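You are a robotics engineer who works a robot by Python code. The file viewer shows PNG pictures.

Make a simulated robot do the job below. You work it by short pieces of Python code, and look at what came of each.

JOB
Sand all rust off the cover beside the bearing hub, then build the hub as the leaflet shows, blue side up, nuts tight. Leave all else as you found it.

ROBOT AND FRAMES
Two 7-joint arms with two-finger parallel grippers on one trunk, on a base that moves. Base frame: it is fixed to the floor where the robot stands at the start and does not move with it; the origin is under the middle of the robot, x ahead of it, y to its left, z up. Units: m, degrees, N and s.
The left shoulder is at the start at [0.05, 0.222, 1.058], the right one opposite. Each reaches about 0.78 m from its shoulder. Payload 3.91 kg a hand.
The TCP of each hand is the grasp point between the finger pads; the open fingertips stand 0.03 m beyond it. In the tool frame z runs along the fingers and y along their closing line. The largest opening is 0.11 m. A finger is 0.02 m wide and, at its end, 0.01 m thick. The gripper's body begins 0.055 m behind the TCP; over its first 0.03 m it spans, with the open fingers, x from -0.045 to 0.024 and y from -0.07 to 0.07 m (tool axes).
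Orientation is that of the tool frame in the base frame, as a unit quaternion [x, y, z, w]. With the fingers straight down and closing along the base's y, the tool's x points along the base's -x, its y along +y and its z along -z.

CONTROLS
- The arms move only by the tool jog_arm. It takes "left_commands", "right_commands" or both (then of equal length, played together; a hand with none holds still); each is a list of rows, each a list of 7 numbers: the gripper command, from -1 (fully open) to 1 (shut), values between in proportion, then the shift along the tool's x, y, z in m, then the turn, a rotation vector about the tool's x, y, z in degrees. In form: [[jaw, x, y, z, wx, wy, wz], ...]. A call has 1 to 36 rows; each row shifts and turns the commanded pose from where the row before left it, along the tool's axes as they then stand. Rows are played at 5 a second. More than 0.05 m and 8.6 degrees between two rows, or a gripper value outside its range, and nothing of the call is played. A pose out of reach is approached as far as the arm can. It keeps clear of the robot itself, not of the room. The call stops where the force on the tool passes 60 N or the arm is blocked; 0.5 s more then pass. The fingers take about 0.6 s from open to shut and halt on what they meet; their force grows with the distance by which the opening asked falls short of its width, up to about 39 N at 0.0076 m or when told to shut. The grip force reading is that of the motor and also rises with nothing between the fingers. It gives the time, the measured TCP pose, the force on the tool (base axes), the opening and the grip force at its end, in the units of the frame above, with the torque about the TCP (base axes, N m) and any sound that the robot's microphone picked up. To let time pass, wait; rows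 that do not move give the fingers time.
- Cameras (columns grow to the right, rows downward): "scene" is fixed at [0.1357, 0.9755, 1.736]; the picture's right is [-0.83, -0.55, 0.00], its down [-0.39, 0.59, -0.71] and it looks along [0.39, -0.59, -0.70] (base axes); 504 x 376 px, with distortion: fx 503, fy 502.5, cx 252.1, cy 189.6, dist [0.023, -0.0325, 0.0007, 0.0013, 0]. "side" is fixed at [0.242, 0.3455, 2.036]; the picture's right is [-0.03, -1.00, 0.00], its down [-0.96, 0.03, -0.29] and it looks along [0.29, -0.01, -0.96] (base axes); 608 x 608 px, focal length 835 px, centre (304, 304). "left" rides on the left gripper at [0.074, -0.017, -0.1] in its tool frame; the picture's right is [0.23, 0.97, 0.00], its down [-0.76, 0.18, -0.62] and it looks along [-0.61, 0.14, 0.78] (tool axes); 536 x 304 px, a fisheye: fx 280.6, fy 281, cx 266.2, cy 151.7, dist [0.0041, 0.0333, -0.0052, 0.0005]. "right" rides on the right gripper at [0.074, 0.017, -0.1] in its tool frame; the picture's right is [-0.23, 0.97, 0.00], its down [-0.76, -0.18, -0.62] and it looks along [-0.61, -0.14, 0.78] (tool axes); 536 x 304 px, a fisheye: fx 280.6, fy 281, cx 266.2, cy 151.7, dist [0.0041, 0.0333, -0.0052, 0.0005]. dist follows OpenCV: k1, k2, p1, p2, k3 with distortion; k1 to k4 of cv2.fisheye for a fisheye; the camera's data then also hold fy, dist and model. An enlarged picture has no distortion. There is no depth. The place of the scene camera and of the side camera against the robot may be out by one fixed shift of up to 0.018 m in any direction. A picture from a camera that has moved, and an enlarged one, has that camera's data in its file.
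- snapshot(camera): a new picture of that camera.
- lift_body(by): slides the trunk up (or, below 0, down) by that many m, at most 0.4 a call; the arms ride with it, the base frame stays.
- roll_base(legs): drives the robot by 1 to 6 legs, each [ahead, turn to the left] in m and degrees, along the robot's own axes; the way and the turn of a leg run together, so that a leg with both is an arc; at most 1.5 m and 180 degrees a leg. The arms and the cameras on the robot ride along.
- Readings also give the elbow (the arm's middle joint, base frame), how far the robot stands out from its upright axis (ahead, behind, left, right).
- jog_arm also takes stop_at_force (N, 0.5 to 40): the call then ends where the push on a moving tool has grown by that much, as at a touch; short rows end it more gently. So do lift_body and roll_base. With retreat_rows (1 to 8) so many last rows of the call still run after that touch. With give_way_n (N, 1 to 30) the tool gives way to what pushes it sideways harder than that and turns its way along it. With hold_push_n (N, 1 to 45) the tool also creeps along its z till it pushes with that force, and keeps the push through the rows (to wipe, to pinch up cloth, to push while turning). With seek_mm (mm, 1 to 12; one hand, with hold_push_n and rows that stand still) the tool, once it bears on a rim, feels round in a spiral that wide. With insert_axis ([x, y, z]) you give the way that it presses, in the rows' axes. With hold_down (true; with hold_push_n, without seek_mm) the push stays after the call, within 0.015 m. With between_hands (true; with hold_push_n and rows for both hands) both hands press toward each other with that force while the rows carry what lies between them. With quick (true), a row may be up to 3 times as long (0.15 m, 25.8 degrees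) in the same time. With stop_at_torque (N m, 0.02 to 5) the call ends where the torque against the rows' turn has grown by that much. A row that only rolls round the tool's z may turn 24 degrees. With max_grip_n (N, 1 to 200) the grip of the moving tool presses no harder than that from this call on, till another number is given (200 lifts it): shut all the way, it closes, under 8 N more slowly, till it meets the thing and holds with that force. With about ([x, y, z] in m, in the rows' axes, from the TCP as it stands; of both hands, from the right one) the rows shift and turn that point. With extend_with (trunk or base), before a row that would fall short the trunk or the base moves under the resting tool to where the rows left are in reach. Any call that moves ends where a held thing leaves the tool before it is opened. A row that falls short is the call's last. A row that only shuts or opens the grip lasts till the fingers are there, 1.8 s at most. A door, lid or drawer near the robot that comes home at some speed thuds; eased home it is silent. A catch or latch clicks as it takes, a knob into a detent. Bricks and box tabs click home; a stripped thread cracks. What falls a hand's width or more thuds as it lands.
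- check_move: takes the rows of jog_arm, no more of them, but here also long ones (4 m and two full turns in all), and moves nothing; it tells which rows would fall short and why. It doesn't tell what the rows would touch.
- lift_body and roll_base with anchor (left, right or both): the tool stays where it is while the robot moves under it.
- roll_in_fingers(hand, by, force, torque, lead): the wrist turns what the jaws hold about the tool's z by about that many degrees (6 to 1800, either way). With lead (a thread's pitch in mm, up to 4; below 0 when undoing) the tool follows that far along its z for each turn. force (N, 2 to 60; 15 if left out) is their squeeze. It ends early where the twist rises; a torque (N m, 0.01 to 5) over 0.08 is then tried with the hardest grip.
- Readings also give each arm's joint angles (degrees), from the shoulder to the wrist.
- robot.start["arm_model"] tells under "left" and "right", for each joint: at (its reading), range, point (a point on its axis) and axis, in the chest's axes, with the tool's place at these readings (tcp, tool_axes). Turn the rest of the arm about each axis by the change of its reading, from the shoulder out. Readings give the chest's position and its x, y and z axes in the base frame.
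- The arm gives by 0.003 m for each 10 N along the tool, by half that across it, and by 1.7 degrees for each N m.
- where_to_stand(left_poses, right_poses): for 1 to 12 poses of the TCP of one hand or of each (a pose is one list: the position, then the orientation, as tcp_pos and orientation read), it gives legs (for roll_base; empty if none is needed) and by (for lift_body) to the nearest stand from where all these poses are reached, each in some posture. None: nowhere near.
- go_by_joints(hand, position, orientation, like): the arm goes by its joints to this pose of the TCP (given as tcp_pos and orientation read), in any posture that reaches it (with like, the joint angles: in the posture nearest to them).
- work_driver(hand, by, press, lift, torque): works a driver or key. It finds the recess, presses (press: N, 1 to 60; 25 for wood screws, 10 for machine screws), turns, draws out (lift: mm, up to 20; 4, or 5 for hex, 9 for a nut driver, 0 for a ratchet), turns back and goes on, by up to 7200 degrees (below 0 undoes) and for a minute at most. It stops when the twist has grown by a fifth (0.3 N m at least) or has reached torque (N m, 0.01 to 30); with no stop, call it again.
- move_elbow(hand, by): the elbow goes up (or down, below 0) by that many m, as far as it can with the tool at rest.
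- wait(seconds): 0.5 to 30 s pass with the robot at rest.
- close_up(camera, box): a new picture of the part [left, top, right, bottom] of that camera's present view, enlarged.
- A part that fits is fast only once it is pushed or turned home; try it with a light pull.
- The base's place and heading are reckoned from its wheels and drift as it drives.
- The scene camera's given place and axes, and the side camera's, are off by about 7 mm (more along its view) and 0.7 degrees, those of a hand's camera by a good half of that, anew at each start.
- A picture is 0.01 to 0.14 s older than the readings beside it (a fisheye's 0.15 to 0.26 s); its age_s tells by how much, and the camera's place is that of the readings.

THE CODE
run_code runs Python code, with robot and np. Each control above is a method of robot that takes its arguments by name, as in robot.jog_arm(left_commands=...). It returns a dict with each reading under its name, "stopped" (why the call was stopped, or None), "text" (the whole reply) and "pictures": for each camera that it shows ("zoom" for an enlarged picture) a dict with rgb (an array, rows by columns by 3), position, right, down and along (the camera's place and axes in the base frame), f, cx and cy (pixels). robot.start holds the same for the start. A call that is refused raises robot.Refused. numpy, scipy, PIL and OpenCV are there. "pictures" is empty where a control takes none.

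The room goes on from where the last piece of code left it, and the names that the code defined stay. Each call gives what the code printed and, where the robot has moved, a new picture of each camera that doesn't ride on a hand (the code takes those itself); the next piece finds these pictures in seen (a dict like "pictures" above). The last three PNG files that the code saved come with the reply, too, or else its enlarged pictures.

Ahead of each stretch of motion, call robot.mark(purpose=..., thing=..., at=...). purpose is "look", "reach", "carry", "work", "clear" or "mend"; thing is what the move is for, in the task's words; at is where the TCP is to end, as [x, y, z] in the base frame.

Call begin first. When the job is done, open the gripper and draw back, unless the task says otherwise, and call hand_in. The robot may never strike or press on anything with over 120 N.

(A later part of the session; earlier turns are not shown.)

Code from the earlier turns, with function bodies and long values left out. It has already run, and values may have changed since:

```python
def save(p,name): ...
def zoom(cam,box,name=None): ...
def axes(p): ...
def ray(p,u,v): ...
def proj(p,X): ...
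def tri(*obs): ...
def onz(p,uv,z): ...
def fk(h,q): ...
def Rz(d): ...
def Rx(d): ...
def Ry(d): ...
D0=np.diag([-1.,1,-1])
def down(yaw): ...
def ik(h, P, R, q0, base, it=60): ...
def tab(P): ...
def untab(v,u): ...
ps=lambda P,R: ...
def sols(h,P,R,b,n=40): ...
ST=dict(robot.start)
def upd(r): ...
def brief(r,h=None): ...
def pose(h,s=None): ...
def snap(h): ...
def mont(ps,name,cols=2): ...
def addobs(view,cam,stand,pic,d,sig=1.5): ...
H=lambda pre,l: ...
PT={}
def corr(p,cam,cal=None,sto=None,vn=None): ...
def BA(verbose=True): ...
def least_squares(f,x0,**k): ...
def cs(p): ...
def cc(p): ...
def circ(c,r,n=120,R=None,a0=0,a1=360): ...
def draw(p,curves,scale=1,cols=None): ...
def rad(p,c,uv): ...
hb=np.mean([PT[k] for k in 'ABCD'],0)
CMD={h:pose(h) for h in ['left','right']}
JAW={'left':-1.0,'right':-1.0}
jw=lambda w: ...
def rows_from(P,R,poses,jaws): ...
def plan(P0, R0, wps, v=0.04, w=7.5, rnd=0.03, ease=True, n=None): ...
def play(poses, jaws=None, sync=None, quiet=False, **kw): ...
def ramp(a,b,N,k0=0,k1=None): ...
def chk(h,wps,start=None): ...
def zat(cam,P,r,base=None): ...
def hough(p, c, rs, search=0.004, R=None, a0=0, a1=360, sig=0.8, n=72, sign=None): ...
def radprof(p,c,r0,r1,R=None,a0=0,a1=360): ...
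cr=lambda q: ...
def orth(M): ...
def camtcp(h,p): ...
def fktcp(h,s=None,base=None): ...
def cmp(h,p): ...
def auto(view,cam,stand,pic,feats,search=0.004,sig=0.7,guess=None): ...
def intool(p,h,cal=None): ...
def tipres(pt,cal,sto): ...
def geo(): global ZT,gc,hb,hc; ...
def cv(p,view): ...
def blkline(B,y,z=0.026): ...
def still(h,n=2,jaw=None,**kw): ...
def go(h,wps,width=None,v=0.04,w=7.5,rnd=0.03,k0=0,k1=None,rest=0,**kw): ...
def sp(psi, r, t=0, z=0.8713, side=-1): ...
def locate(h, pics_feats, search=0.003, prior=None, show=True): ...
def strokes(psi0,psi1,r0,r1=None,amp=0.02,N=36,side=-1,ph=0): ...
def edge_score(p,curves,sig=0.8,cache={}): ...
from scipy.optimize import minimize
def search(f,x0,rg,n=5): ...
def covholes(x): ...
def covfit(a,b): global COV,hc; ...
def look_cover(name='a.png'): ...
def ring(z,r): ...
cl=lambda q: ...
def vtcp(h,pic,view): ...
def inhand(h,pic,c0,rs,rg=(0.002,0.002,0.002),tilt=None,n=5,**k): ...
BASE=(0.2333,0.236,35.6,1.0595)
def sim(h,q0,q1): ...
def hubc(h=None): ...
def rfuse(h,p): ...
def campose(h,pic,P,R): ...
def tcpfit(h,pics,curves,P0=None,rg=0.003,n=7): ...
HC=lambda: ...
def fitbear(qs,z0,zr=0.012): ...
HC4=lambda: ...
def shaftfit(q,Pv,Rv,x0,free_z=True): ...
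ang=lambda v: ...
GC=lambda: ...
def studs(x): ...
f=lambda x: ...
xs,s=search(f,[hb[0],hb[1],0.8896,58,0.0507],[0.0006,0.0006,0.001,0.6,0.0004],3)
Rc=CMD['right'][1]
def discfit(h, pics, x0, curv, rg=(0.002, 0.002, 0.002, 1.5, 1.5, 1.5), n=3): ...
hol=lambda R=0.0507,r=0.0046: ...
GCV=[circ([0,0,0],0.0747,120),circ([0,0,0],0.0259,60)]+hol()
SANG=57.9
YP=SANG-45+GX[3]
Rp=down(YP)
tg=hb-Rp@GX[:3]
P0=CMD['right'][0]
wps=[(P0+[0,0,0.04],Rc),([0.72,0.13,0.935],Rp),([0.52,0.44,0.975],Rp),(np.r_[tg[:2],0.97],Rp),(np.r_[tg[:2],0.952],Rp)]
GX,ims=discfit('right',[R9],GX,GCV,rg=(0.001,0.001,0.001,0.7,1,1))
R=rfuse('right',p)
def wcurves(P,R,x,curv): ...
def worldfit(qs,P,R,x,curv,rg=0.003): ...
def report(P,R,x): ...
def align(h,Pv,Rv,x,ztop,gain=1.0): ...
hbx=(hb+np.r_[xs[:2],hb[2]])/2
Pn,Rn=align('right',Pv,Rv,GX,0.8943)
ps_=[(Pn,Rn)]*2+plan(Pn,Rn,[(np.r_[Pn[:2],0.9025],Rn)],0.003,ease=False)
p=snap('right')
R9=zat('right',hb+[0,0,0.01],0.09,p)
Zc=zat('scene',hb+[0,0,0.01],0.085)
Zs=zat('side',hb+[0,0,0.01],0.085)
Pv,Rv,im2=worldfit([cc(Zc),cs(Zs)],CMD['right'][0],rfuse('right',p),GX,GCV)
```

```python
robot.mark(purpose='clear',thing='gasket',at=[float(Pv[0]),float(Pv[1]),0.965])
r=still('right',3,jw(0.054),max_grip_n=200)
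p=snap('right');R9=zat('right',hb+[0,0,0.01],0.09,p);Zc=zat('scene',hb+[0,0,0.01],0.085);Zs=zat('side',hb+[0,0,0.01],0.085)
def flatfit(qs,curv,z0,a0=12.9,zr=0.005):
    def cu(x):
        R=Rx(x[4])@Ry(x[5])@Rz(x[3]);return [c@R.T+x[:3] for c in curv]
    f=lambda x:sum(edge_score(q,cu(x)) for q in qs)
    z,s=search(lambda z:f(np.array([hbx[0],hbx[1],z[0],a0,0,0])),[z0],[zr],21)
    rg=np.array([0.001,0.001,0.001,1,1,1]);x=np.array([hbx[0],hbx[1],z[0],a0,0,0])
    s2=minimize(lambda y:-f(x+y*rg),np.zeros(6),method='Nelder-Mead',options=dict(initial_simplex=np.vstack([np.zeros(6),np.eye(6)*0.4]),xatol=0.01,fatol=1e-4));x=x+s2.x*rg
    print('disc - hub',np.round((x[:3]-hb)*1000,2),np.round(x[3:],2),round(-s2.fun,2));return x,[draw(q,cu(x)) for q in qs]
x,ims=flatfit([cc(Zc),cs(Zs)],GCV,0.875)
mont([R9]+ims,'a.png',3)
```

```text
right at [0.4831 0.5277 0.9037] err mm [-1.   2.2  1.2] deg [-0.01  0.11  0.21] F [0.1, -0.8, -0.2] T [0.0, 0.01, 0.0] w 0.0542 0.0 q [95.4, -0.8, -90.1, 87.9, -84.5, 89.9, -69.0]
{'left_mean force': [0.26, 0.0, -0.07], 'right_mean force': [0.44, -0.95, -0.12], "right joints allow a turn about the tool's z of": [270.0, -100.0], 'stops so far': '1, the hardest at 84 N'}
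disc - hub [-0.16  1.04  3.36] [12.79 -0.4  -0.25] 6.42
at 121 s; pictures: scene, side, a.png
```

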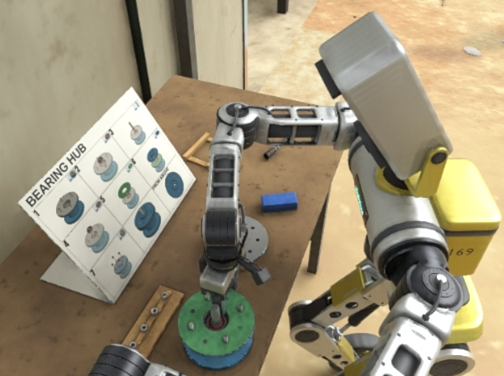

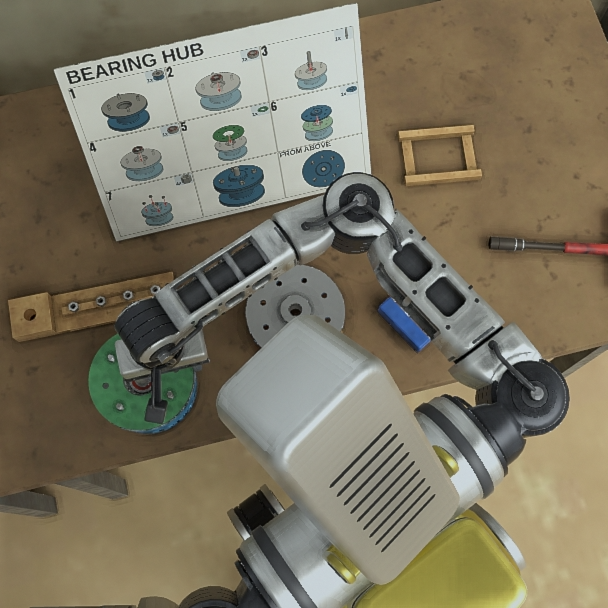

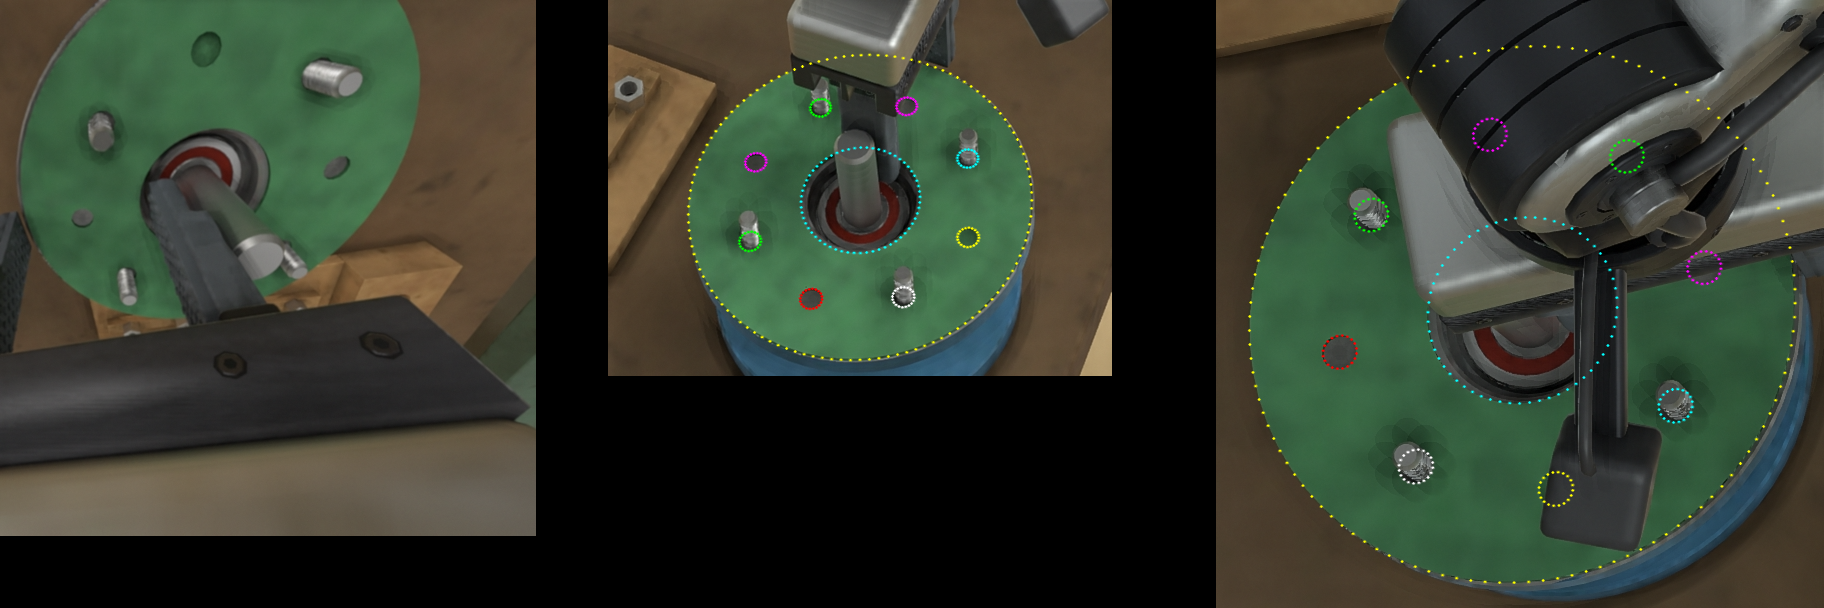

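```python
HD=35.6;BR_=Rz(HD);B0=np.array([0.2333,0.236,0])
rf=lambda x,y,z:B0+BR_@np.array([x,y,z])
def trace(h,start,wps,q0=None,step=4):
    q=np.array(ST[h+'_joint angles'] if q0 is None else q0,float);ps_=plan(*start,wps,0.02,4,0.02,False);worst=0
    for i,(P,R) in enumerate(ps_):
        q,e,el=ik(h,P,R,q,BASE,30);worst=max(worst,e)
        if i%step==0 or i==len(ps_)-1: print('  ',np.round(P,3),np.round(q),round(e,4),np.round(el,2))
    return q
cvc=np.mean([PT['c%d'%i] for i in range(8)],0);print('cover',cvc,'blind at',ang(PT['c3']-cvc))
Cc=rf(0.39,0.0,1.06);RR=BR_@Rx(90)@D0;RL=BR_@Rx(-90)@D0
gp=cvc+[0,0,0.033]
wr=[(gp+[0,0,0.08],down(HD)),(gp,down(HD)),(gp+[0,0,0.07],down(HD)),(Cc-RR@np.array([0,0,0.036]),RR)]
trace('right',CMD['right'],wr);chk('right',wr)
wl=[(Cc-RL@np.array([0,0,0.12]),RL),(Cc-RL@np.array([0,0,0.036]),RL),([hb[0],hb[1],1.02],down(8)),([hb[0],hb[1],0.915],down(8))]
trace('left',CMD['left'],wl);chk('left',wl)
```

```text
cover [0.5818 0.3543 0.8286] blind at -151.06974230216957
   [0.494 0.509 0.906] [ 96.   3. -89.  92. -84.  91. -70.] 0.0 [0.64 0.26 1.09]
   [0.532 0.442 0.922] [ 97.  18. -88. 106. -82.  92. -80.] 0.0 [0.68 0.19 1.1 ]
   [0.57  0.376 0.937] [ 98.  33. -85. 117. -80.  95. -93.] 0.0 [0.7  0.12 1.1 ]
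   [0.582 0.354 0.889] [ 93.  38. -89. 121. -87.  91. -97.] 0.0 [0.7  0.09 1.07]
   [0.582 0.354 0.913] [ 95.  38. -87. 120. -83.  93. -97.] 0.0 [0.7  0.09 1.08]
   [0.58  0.365 0.949] [  95.   43.  -80.  120.  -78.   88. -101.] 0.0 [0.7  0.07 1.08]
   [0.579 0.379 0.971] [  90.   49.  -74.  120.  -73.   78. -107.] 0.0 [0.7  0.04 1.07]
   [0.577 0.392 0.993] [  84.   53.  -68.  120.  -67.   67. -114.] 0.0 [0.69 0.01 1.05]
   [0.575 0.406 1.015] [  77.   55.  -63.  119.  -60.   56. -122.] 0.0 [ 0.69 -0.    1.03]
   [0.573 0.42  1.038] [  68.   55.  -57.  118.  -51.   46. -133.] 0.0 [ 0.68 -0.    1.  ]
   [0.571 0.434 1.06 ] [  57.   50.  -50.  117.  -42.   39. -145.] 0.0 [0.67 0.01 0.96]
every row is in reach
   [0.404 0.828 0.993] [ 101.   59.  -83.   77.   96. -106.   10.] 0.0 [0.14 0.74 1.1 ]
   [0.418 0.779 1.005] [  97.   61.  -76.   81.  109. -104.   17.] 0.0 [0.13 0.74 1.08]
   [0.432 0.73  1.018] [ 90.  63. -68.  86. 122. -97.  24.] 0.0 [0.12 0.74 1.07]
   [0.446 0.681 1.03 ] [ 84.  66. -65.  93. 134. -85.  27.] 0.0 [0.1  0.74 1.05]
   [0.46  0.632 1.042] [ 76.  69. -62. 102. 146. -71.  26.] 0.0 [0.09 0.74 1.04]
   [0.474 0.583 1.054] [ 64.  68. -55. 110. 156. -55.  21.] 0.0 [0.08 0.73 1.01]
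   [0.505 0.526 1.06 ] [ 63.  61. -57. 116. 156. -41.  21.] 0.0 [0.12 0.74 1.  ]
   [0.525 0.499 1.057] [ 79.  57. -72. 116. 153. -38.  25.] 0.0 [0.15 0.74 1.03]
   [0.515 0.513 1.05 ] [ 94.  57. -83. 112. 146. -49.  31.] 0.0 [0.15 0.74 1.07]
   [0.506 0.526 1.043] [103.  54. -88. 109. 138. -61.  35.] 0.0 [0.16 0.74 1.1 ]
   [0.496 0.54  1.036] [110.  50. -91. 107. 132. -72.  38.] 0.0 [0.18 0.73 1.13]
   [0.486 0.554 1.03 ] [116.  45. -94. 106. 125. -82.  39.] 0.0 [0.19 0.72 1.15]
   [0.477 0.568 1.023] [120.  41. -97. 106. 119. -90.  39.] 0.0 [0.21 0.71 1.18]
   [0.473 0.574 0.974] [ 117.   39. -102.  110.  111.  -88.   41.] 0.0 [0.22 0.71 1.17]
   [0.473 0.574 0.915] [ 111.   40. -106.  113.  104.  -82.   43.] 0.0 [0.23 0.72 1.14]
left hand would fall short: row 6, 7, 8, 9, 10, 11, 12, 13, 14, 15 (row 6: the arm would meet the other arm; short by 0.039 m and 11.0 degrees; the last pose is in reach with the trunk moved by -0.25 m; with extend_with the robot looks for a place from which the rows are in reach)
at 121 s; pictures: scene, side
```

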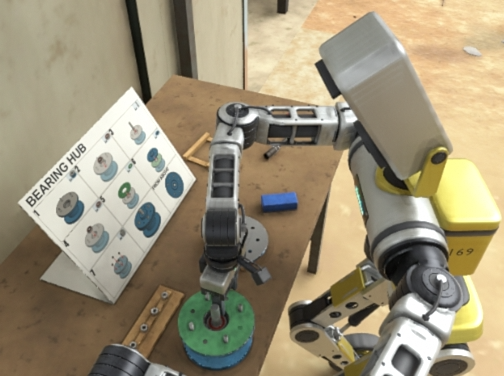

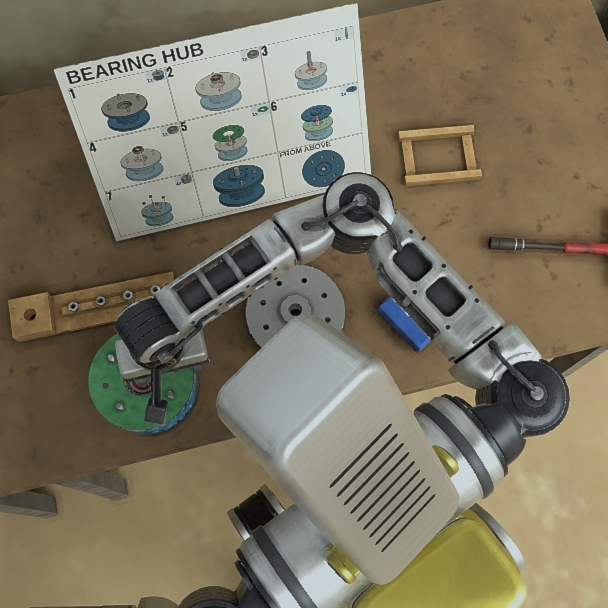

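```python
Rc=CMD['right'][1];P0=CMD['right'][0];o=Rc@np.array([0,-1.,0])
ps_=[(P0+o*0.0015+[0,0,0.002],Rc),(P0+o*0.003+[0,0,0.006],Rc),(P0+o*0.006+[0,0,0.016],Rc)]
robot.mark(purpose='reach',thing='cover',at=[float(v) for v in gp])
ps_+=plan(*ps_[-1],[(P0+o*0.01+[0,0,0.062],Rc),([0.55,0.41,0.95],down(28)),(gp+[0,0,0.04],down(HD))],0.035,rnd=0.018)
r=play({'right':ps_+[ps_[-1]]*3},{'right':[JAW['right']]*8+ramp(JAW['right'],jw(0.066),3)})
p=snap('right');R10=zat('right',cvc,0.09,p);Zs=zat('side',hb,0.08);Zc=zat('scene',hb,0.08)
CC=lambda:[circ(cvc,0.0747,120),circ(cvc+[0,0,0.009],0.0225,60)]+[circ(PT['c%d'%i],0.0046,16) for i in range(8)]
Pv,Rv,ims=tcpfit('right',[R10],CC(),rg=0.004)
x,im2=flatfit([cc(Zc),cs(Zs)],GCV,0.873)
mont([ims[0],Zs,Zc],'a.png',3)
```

```text
right at [0.5804 0.3561 0.8992] err mm [-1.4  1.8 -2.4] deg [-0.07  0.22  0.29] F [0.1, 0.3, -0.1] T [0.03, 0.02, 0.05] w 0.0661 0.1 q [93.6, 37.9, -87.3, 120.7, -84.9, 92.7, -97.3]
{'left_mean force': [0.19, 0.2, -0.1], 'right_mean force': [0.24, -0.16, -0.11], "right joints allow a turn about the tool's z of": [270.0, -70.0], 'stops so far': '1, the hardest at 84 N'}
tcp - cmd mm [-0.85  1.14 -0.61] score 4.44 rot - cmd [-0.02  0.2   0.27]
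disc - hub [-0.17  1.04  3.44] [12.84 -0.35 -0.2 ] 7.84
at 125 s; pictures: scene, side, a.png
```

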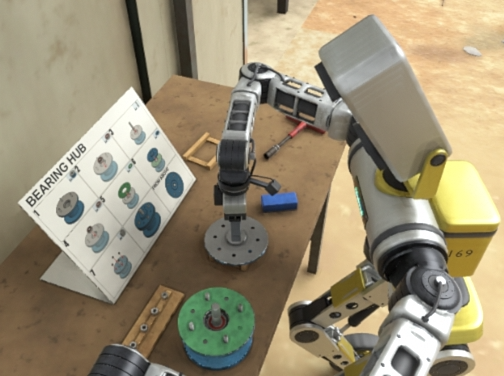

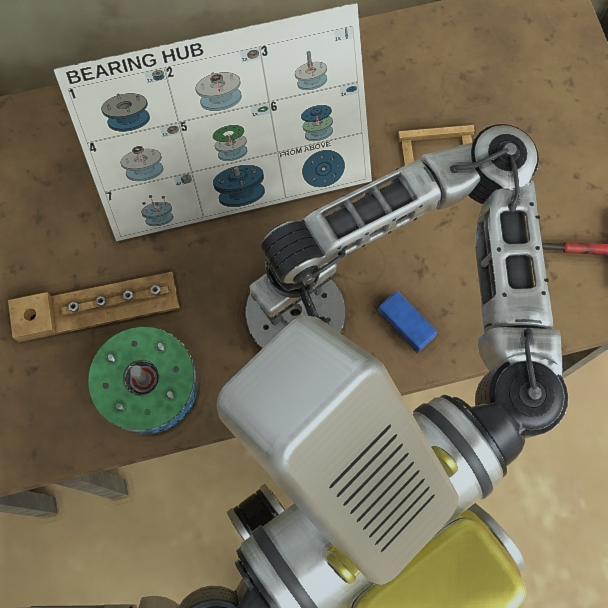

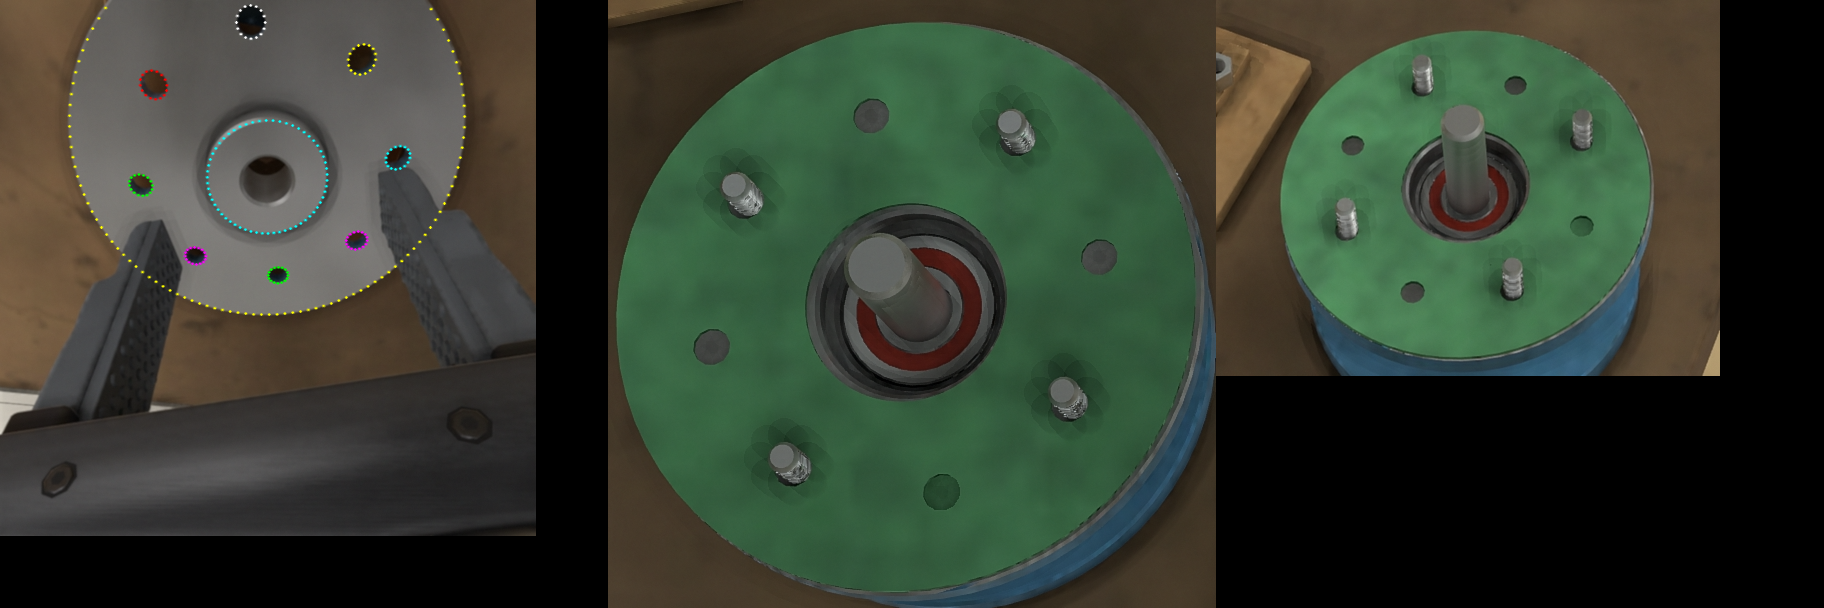

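```python
CMD['right']=(Pv,CMD['right'][1]);Rg=Ry(-0.2)@down(HD)
r=go('right',[(np.r_[cvc[:2],0.868],Rg)],width=0.06,v=0.016)
ps_=plan(*CMD['right'],[(np.r_[cvc[:2],0.857],Rg)],0.002,ease=False)
r=play({'right':ps_},stop_at_force=3)
CMD['right']=(np.r_[cvc[:2],0.861],Rg)
r=still('right',1,quiet=True)
p=snap('right');R10=zat('right',cvc,0.09,p);Pv,Rv,ims=tcpfit('right',[R10],CC(),rg=0.003,n=5);print('cover centre in tool',Rv.T@(cvc-Pv)*1000)
mont([ims[0],zat('scene',cvc,0.05)],'a.png')
```

```text
right at [0.5833 0.3547 0.8668] err mm [ 1.5  0.4 -1.2] deg [-0.07  0.42  0.15] F [0.0, 0.4, -0.2] T [0.01, -0.02, 0.02] w 0.0602 0.1 q [89.9, 38.3, -89.9, 120.8, -89.8, 90.0, -97.7]
{"right joints allow a turn about the tool's z of": [270.0, -70.0], 'stops so far': '1, the hardest at 84 N'}
right at [0.583  0.3551 0.8587] err mm [1.2 0.8 1.7] deg [-0.18  0.38  0.29] F [-0.8, -1.3, 1.6] T [0.0, -0.01, -0.03] w 0.0602 0.1 q [88.9, 38.3, -90.6, 120.9, -91.2, 89.3, -97.7]
{"right joints allow a turn about the tool's z of": [270.0, -70.0], 'stops so far': '1, the hardest at 84 N', 'stopped in row 6 (right hand)': "the force on the tool changed by as much as was asked; the commanded pose now lies on the row's line, as far along as the tool got"}
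STOPPED stopped in row 6 (right hand): the force on the tool changed by as much as was asked; the commanded pose now lies on the row's line, as far along as the tool got
{'left_mean force': [-0.73, 0.09, -0.59], 'right_mean force': [-0.2, -0.41, 0.09], "right joints allow a turn about the tool's z of": [270.0, -70.0], 'stops so far': '1, the hardest at 84 N'}
tcp - cmd mm [ 1.36  0.42 -0.61] score 4.27 rot - cmd [-0.11  0.45  0.26]
cover centre in tool [ 1.1954  0.4253 31.7636]
at 128 s; pictures: scene, side, a.png
```

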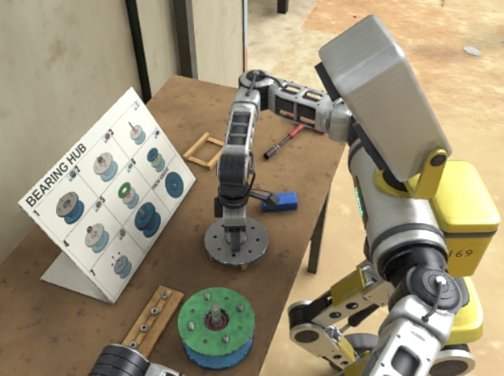

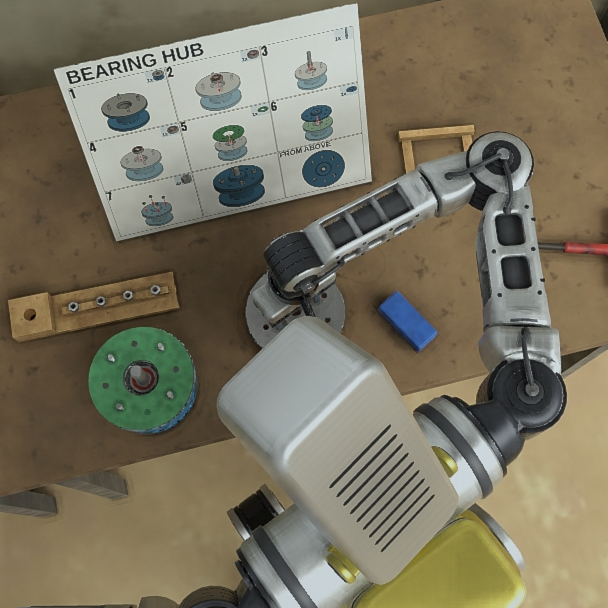

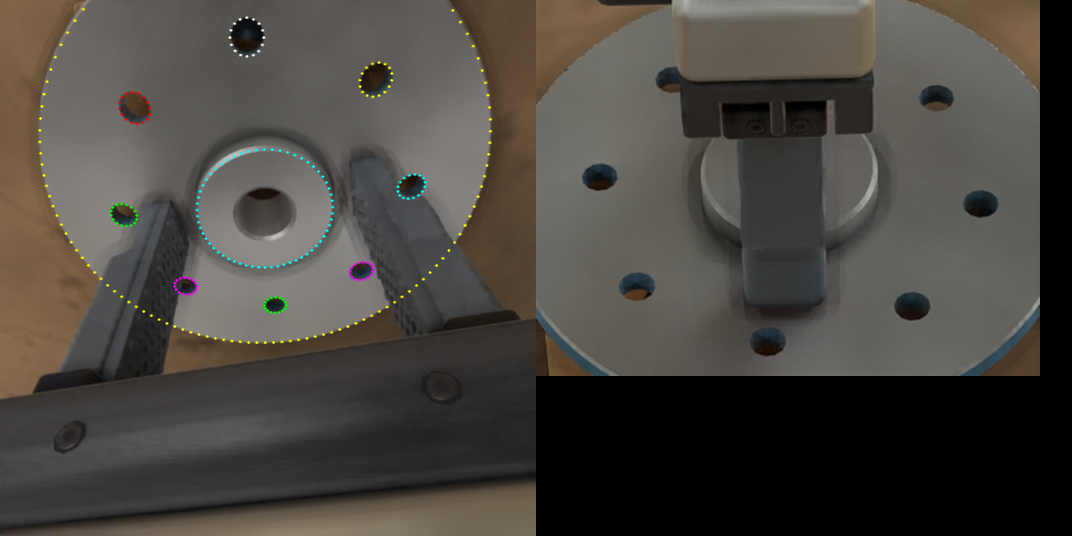

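```python
Rc=CMD['right'][1];CMD['right']=(Pv,Rc);t2=Pv+Rc@np.array([0.0009,0.0003,0])
r=play({'right':[(t2,Rc)]},quiet=True)
r=still('right',1,1.0);r=still('right',1,quiet=True)
robot.mark(purpose='carry',thing='cover',at=[float(v) for v in Cc-RR@np.array([0,0,0.036])])
r=go('right',[(t2+[0,0,0.04],Rc)],v=0.014,rest=2)
p=snap('right');P,R=pose('right');R10=zat('right',P+R@np.array([0,0,0.032]),0.09,p)
CVG=[circ([0,0,0],0.0747,120),circ([0,0,-0.009],0.0225,60)]+hol()
CX,ims=discfit('right',[R10],[0,0,0.0318,6.5,0,0],CVG)
mont([ims[0],zat('scene',P-[0,0,0.03],0.1)],'a.png')
```

```text
{"right joints allow a turn about the tool's z of": [270.0, -70.0], 'stops so far': '1, the hardest at 84 N'}
right at [0.5823 0.3554 0.8593] err mm [ 0.   1.  -1.1] deg [-0.07  0.42  0.29] F [-0.6, 0.7, -0.3] T [0.03, 0.01, 0.03] w 0.0457 38.8 q [88.9, 38.3, -90.6, 121.1, -91.2, 89.3, -97.5]
{'left_mean force': [0.06, -0.02, -0.21], 'right_mean force': [-0.33, 0.18, 0.04], "right joints allow a turn about the tool's z of": [270.0, -70.0], 'stops so far': '1, the hardest at 84 N'}
{'left_mean force': [-0.16, 0.04, 0.02], 'right_mean force': [0.06, -0.69, 0.23], "right joints allow a turn about the tool's z of": [270.0, -70.0], 'stops so far': '1, the hardest at 84 N'}
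right at [0.5827 0.3534 0.8993] err mm [ 0.4 -1.  -1.1] deg [0.04 0.45 0.29] F [-0.8, -0.2, -10.5] T [0.0, 0.04, -0.01] w 0.0457 39.1 q [92.9, 38.2, -86.7, 120.8, -85.2, 93.2, -97.4]
{'left_mean force': [0.31, 0.2, 0.68], 'right_mean force': [-0.15, -0.12, -10.51], "right joints allow a turn about the tool's z of": [270.0, -70.0], 'stops so far': '1, the hardest at 84 N'}
disc in tool [ 0.1  -0.05 31.74] [ 7.01  0.11 -0.22] 3.6
at 131 s; pictures: scene, side, a.png
```

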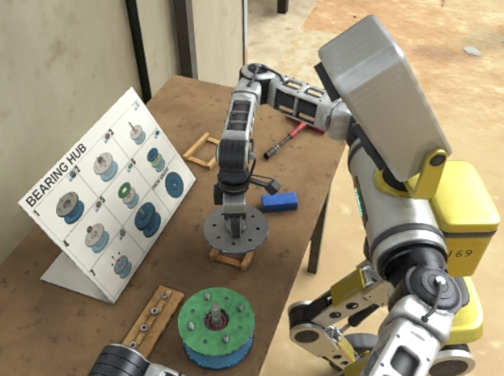

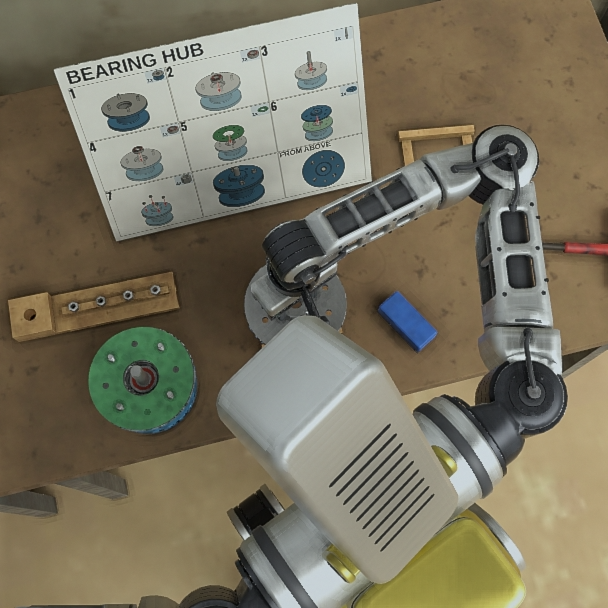

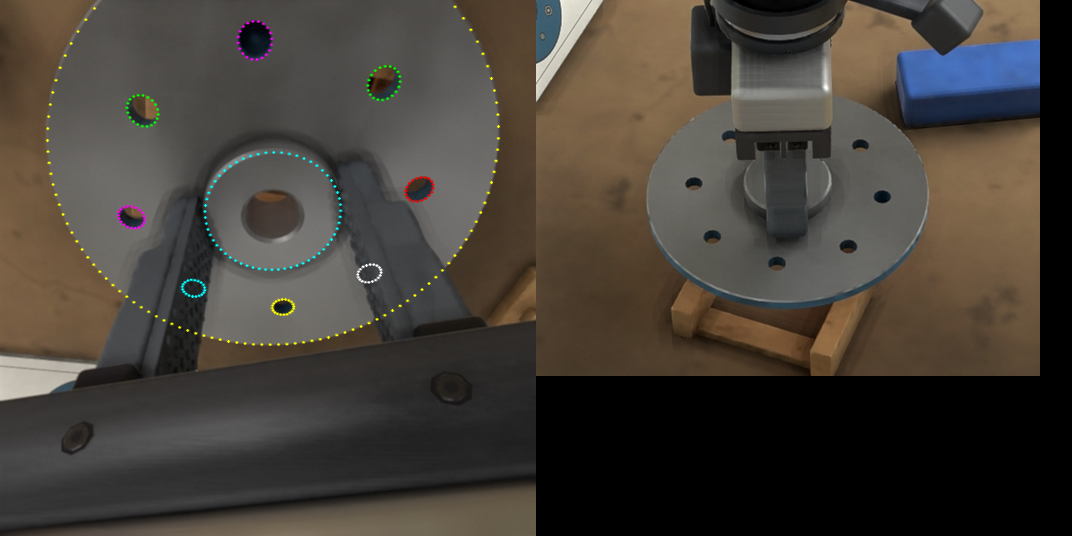

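```python
PRh=Cc-RR@np.array([0,0,0.036]);PLp=Cc-RL@np.array([0,0,0.10])
pr_=plan(*CMD['right'],[(PRh,RR)],0.03,6)
pl_=plan(*CMD['left'],[(PLp,RL)],0.03,6,n=len(pr_))
r=robot.check_move(right_commands=rows_from(*CMD['right'],pr_,[1]*len(pr_)),left_commands=rows_from(*CMD['left'],pl_,[JAW['left']]*len(pl_)));print(r['text'])
if 'every row' in r['text']:
    r=play({'right':pr_+[pr_[-1]]*3,'left':pl_})
    p=snap('right');pl=snap('left');P,R=pose('right');R10=zat('right',P+R@np.array([0,0,0.032]),0.09,p);L10=zat('left',Cc,0.09,pl)
    CX,ims=discfit('right',[R10],CX,CVG,rg=(0.001,0.001,0.001,1,1,1))
    mont([ims[0],L10,zat('scene',Cc,0.1),zat('side',Cc,0.1)],'a.png')
```

```text
every row is in reach
right at [0.5716 0.433  1.0584] err mm [ 0.2 -0.8 -1.6] deg [-0.1   0.05 -0.11] F [-0.3, -1.0, -10.2] T [-0.31, -0.24, 0.0] w 0.0457 39.6 q [56.9, 50.8, -49.0, 117.6, -42.1, 38.6, -143.8]
left at [0.4912 0.5436 1.06  ] err mm [-1.  -0.7  0. ] deg [-0.23 -0.07 -0.04] F [0.8, 0.1, -0.2] T [0.0, -0.03, -0.02] w 0.0855 0.1 q [60.7, 63.8, -54.2, 115.9, 158.7, -44.4, 19.3]
{'left_mean force': [-0.14, -0.02, 0.09], 'right_mean force': [0.06, 0.09, -11.04], "left joints allow a turn about the tool's z of": [230.0, -150.0], "right joints allow a turn about the tool's z of": [360.0, -50.0], 'stops so far': '1, the hardest at 84 N'}
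disc in tool [ 0.47 -0.1  31.29] [6.95 0.03 0.22] 3.22
at 136 s; pictures: scene, side, a.png
```

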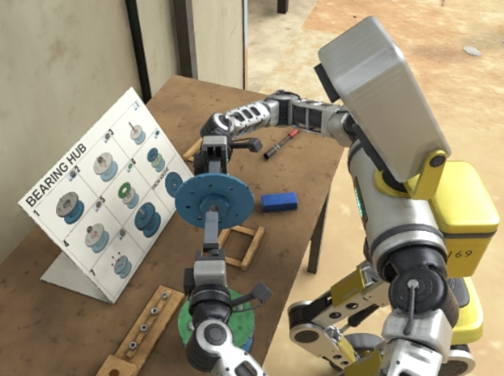

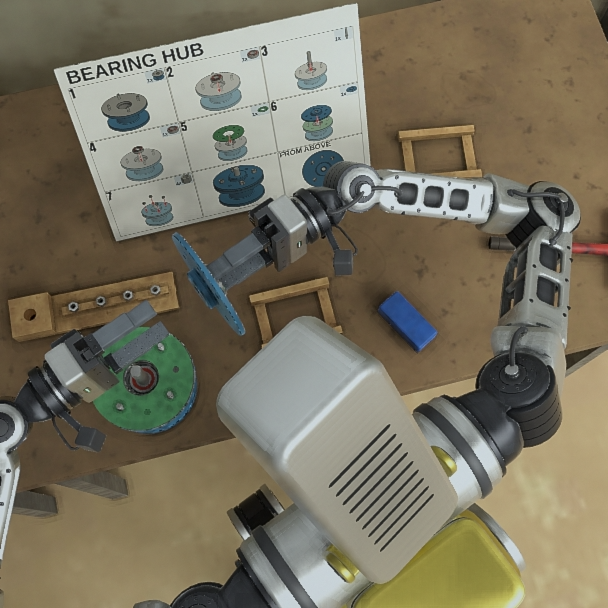

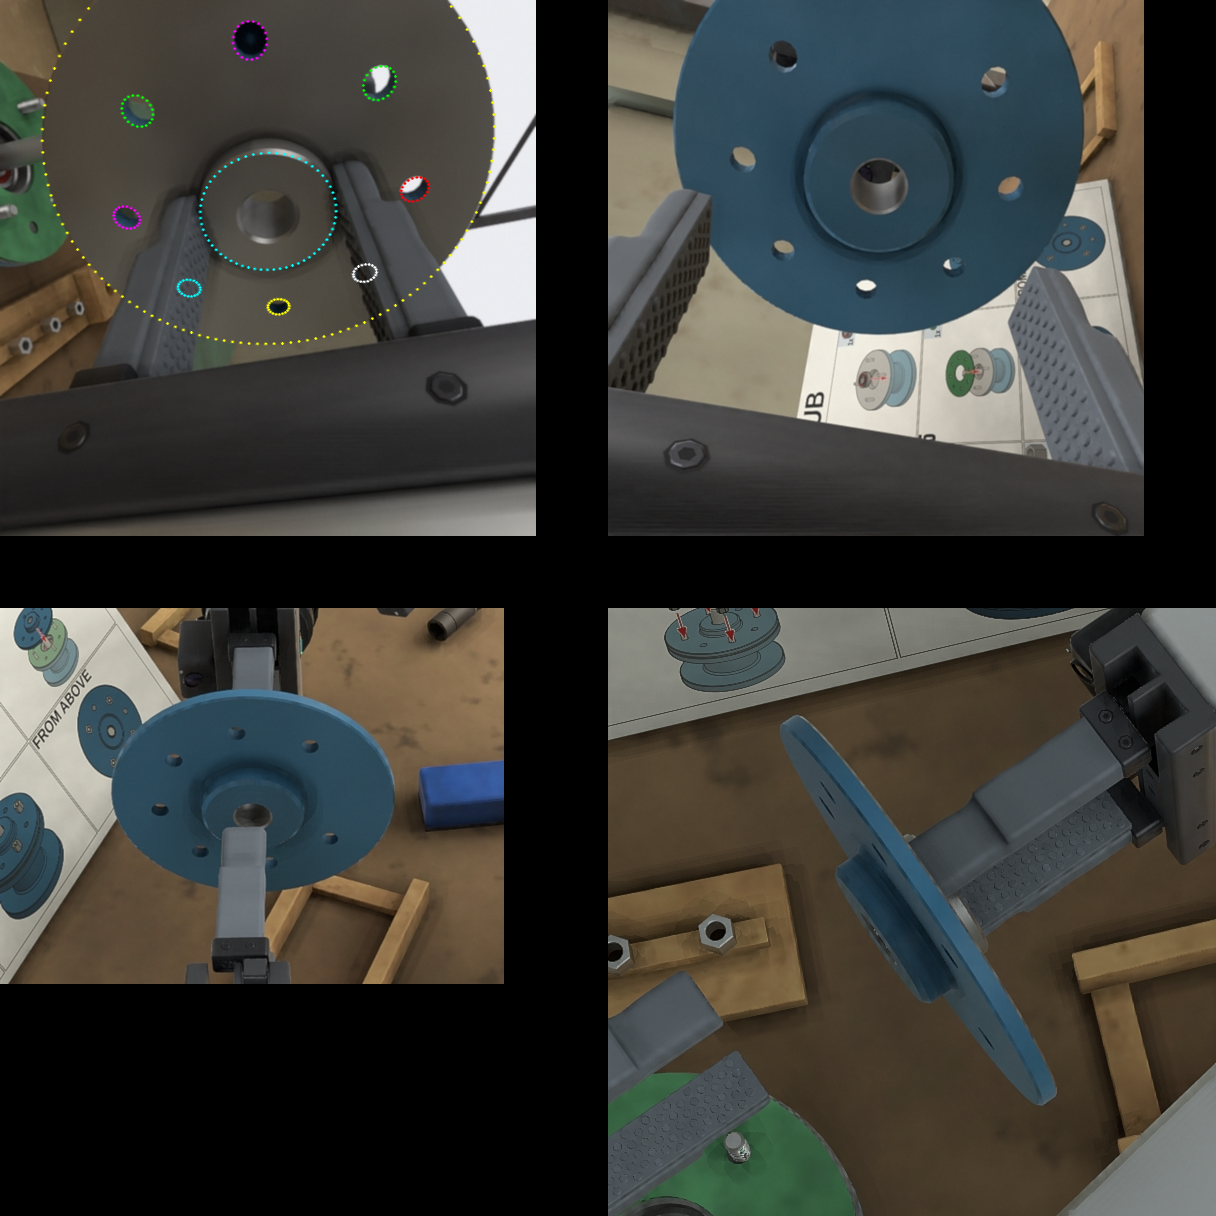

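```python
Pl,Rl=camtcp('left',pl);Pr,Rr=pose('right');cw=Pr+Rr@(CX[:3]+[0,0,0.006]);print('expected',Rl.T@(cw-Pl))
CVB0=[circ([0,0,0],0.074,120)]+hol()[1:]
LX,ims=discfit('left',[L10],[*(Rl.T@(cw-Pl)),-7,0,0],CVB0,rg=(0.002,0.002,0.003,2,1,1))
q=intool(L10,'left');Q=Rx(LX[4])@Ry(LX[5])
print('rim',radprof(q,LX[:3],0.07,0.078,Q))
x,s=search(lambda x:edge_score(q,[circ(LX[:3]+Q@np.array([0,0,-x[0]]),x[1],90,Q),circ(LX[:3]+Q@np.array([0,0,-x[0]]),x[2],40,Q)]),[0.011,0.026,0.01],[0.004,0.003,0.0015],7);print(x,s)
for dz in(0.009,0.01,0.011,0.012,0.013): print(dz,radprof(q,LX[:3]+Q@np.array([0,0,-dz]),0.007,0.031,Q))
mont([ims[0],draw(q,[circ(LX[:3]+Q@np.array([0,0,-x[0]]),x[1],60,Q),circ(LX[:3]+Q@np.array([0,0,-x[0]]),x[2],30,Q)])],'a.png')
```

```text
expected [-0.0008  0.0033  0.1008]
disc in tool [-0.01  1.96 99.16] [-7.09  0.26  0.23] 4.32
rim [(np.float64(74.2), np.float64(11.6))]
[0.0108 0.0267 0.0091] 3.52268684616026
0.009 [(np.float64(7.4), np.float64(1.4)), (np.float64(8.4), np.float64(4.5)), (np.float64(9.1), np.float64(2.8)), (np.float64(10.2), np.float64(2.7)), (np.float64(11.8), np.float64(2.6)), (np.float64(27.3), np.float64(4.5)), (np.float64(28.6), np.float64(1.2)), (np.float64(30.4), np.float64(1.3)), (np.float64(30.6), np.float64(1.3))]
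0.01 [(np.float64(8.7), np.float64(4.9)), (np.float64(9.7), np.float64(3.8)), (np.float64(11.3), np.float64(2.9)), (np.float64(25.8), np.float64(1.5)), (np.float64(26.9), np.float64(5.4)), (np.float64(27.9), np.float64(1.5))]
0.011 [(np.float64(9.1), np.float64(5.9)), (np.float64(9.8), np.float64(3.6)), (np.float64(10.8), np.float64(3.5)), (np.float64(25.3), np.float64(1.7)), (np.float64(26.6), np.float64(5.4)), (np.float64(27.5), np.float64(1.6))]
0.012 [(np.float64(9.2), np.float64(6.7)), (np.float64(10.3), np.float64(5.6)), (np.float64(24.7), np.float64(2.3)), (np.float64(26.2), np.float64(4.1)), (np.float64(27.0), np.float64(2.1))]
0.013 [(np.float64(8.8), np.float64(3.1)), (np.float64(9.9), np.float64(5.5)), (np.float64(10.3), np.float64(6.0)), (np.float64(24.5), np.float64(2.5)), (np.float64(25.7), np.float64(3.2)), (np.float64(27.0), np.float64(1.7)), (np.float64(27.2), np.float64(1.7))]
at 136 s; pictures: a.png
```

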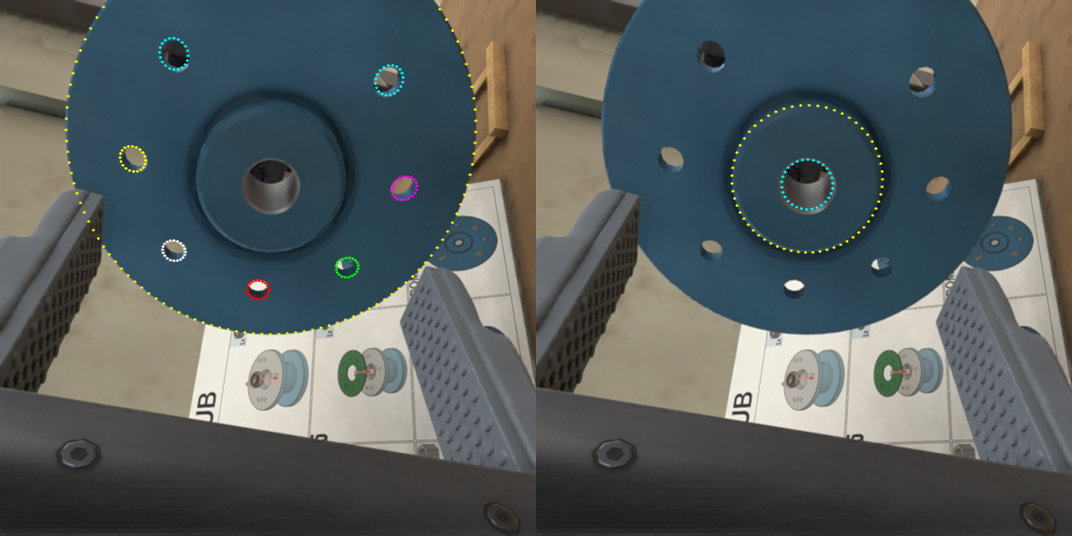

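```python
CVB=[circ([0,0,0],0.0742,120),circ([0,0,-0.012],0.0092,30),circ([0,0,-0.012],0.0103,30),circ([0,0,-0.011],0.0266,60)]+hol()[1:]
P0,R0_=CMD['left'];t=P0+R0_@(LX[:3]-[0,0,0.0365])
robot.mark(purpose='reach',thing='cover (blue boss)',at=[float(v) for v in t])
r=go('left',[(t,R0_)],width=0.07,v=0.02,rest=3)
pl=snap('left');P,R=pose('left');L10=zat('left',P+R@np.array([0,0,0.035]),0.09,pl)
LX,ims=discfit('left',[L10],[0,0,0.0365,-7.1,0.2,0.2],CVB,rg=(0.002,0.002,0.002,1,1,1))
mont([ims[0],zat('side',Cc,0.08)],'a.png')
```

```text
left at [0.5258 0.4933 1.0574] err mm [-2.9 -0.1 -0.6] deg [-0.23 -0.07 -0.55] F [0.6, -0.4, 0.0] T [0.0, 0.02, 0.01] w 0.0706 0.0 q [59.0, 51.9, -52.5, 117.4, 142.3, -37.5, 32.0]
{'left_mean force': [-0.12, -0.09, 0.17], 'right_mean force': [0.18, 0.13, -11.6], "left joints allow a turn about the tool's z of": [230.0, -150.0], 'stops so far': '1, the hardest at 84 N'}
disc in tool [-0.25 -0.9  36.91] [-6.99  0.31  0.07] 3.89
at 138 s; pictures: scene, side, a.png
```

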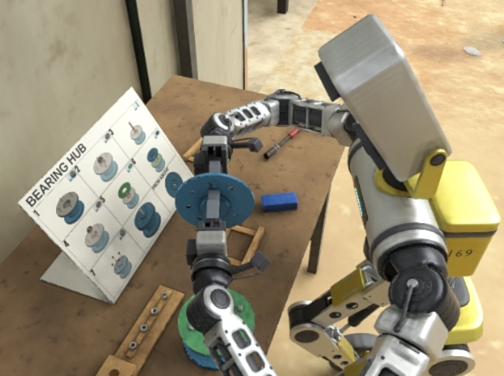

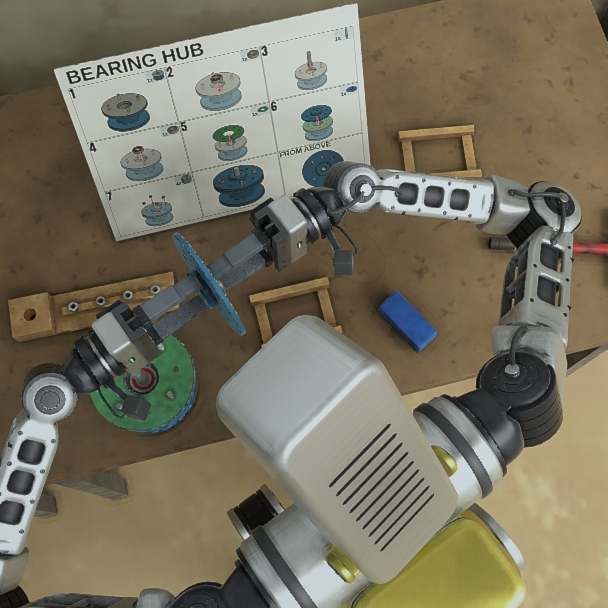

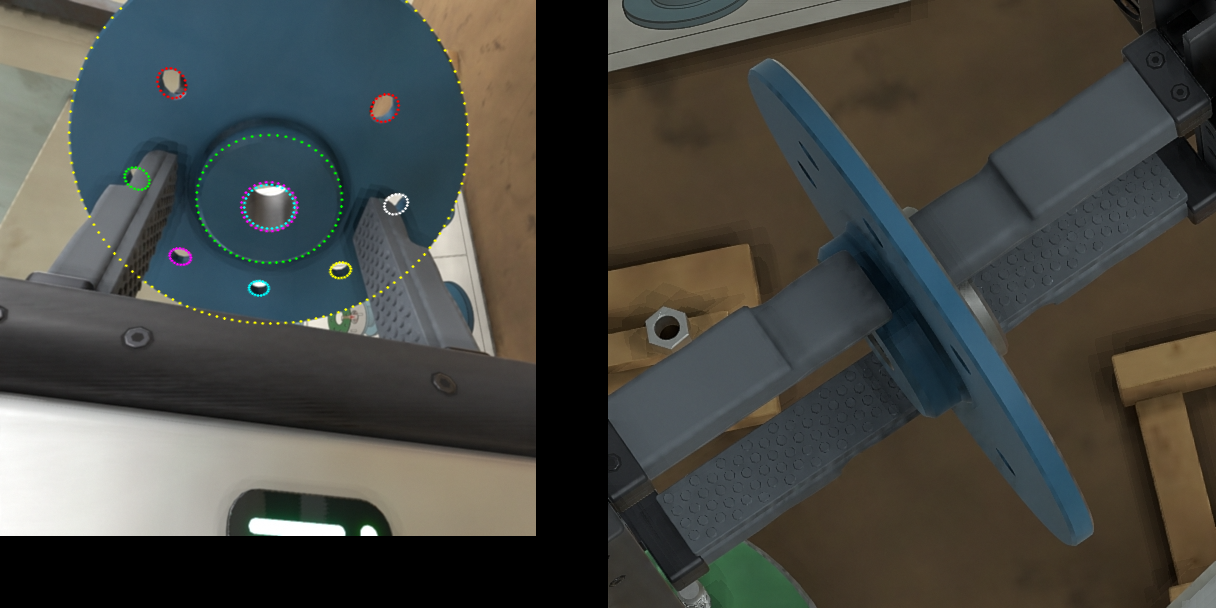

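```python
P0,R0_=CMD['left'];t=P0+R0_@np.array([LX[0],LX[1],0.002]);t2=t+R0_@np.array([0,0,0.005])
r=play({'left':[(t,R0_)]+plan(t,R0_,[(t2,R0_)],0.0015,ease=False)},stop_at_force=2.5)
Pm=pose('left')[0];CMD['left']=(t+R0_[:,2]*0.003,R0_)
pl=snap('left');P,R=pose('left');L10=zat('left',P+R@np.array([0,0,0.035]),0.09,pl)
LX,ims=discfit('left',[L10],[0,0,0.0322,-7.1,0.2,0.2],CVB,rg=(0.0015,0.0015,0.002,1,1,1))
if LX[2]<0.0335 and np.linalg.norm(LX[:2])<0.002:
    r=still('left',1,1.0);r=still('left',2);print(r['right_contact_force'],r['right_ft_torque'])
mont([ims[0],zat('side',Cc,0.08)],'a.png')
```

```text
left at [0.53   0.4868 1.0583] err mm [-3.  -1.1 -0.6] deg [-0.23 -0.07 -0.55] F [0.1, 0.4, 0.7] T [0.02, 0.01, -0.01] w 0.0706 0.1 q [59.8, 51.0, -53.4, 117.6, 141.2, -36.5, 33.0]
{"left joints allow a turn about the tool's z of": [230.0, -150.0], 'stops so far': '1, the hardest at 84 N'}
disc in tool [-0.78  0.17 31.98] [-6.97  0.23  0.01] 3.68
left at [0.5302 0.4872 1.0585] err mm [-1.6 -2.3 -0.4] deg [-0.2   0.1  -0.52] F [1.2, 1.3, -0.4] T [0.01, 0.08, -0.01] w 0.0531 39.0 q [59.9, 51.1, -53.5, 117.6, 141.0, -36.4, 33.2]
{'left_mean force': [0.34, 0.44, 0.04], 'right_mean force': [-0.59, -0.15, -10.49], "left joints allow a turn about the tool's z of": [230.0, -150.0], 'stops so far': '1, the hardest at 84 N'}
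left at [0.5303 0.4872 1.0585] err mm [-1.5 -2.3 -0.4] deg [-0.2   0.1  -0.52] F [1.4, 0.8, 0.7] T [-0.01, 0.06, -0.01] w 0.0531 39.0 q [59.9, 51.1, -53.5, 117.6, 141.0, -36.4, 33.2]
{'left_mean force': [1.43, 0.7, -0.05], 'right_mean force': [-1.73, -0.74, -9.41], "left joints allow a turn about the tool's z of": [230.0, -150.0], 'stops so far': '1, the hardest at 84 N'}
[-1.4, -1.5, -9.2] [-0.22, -0.24, 0.09]
at 142 s; pictures: scene, side, a.png
```

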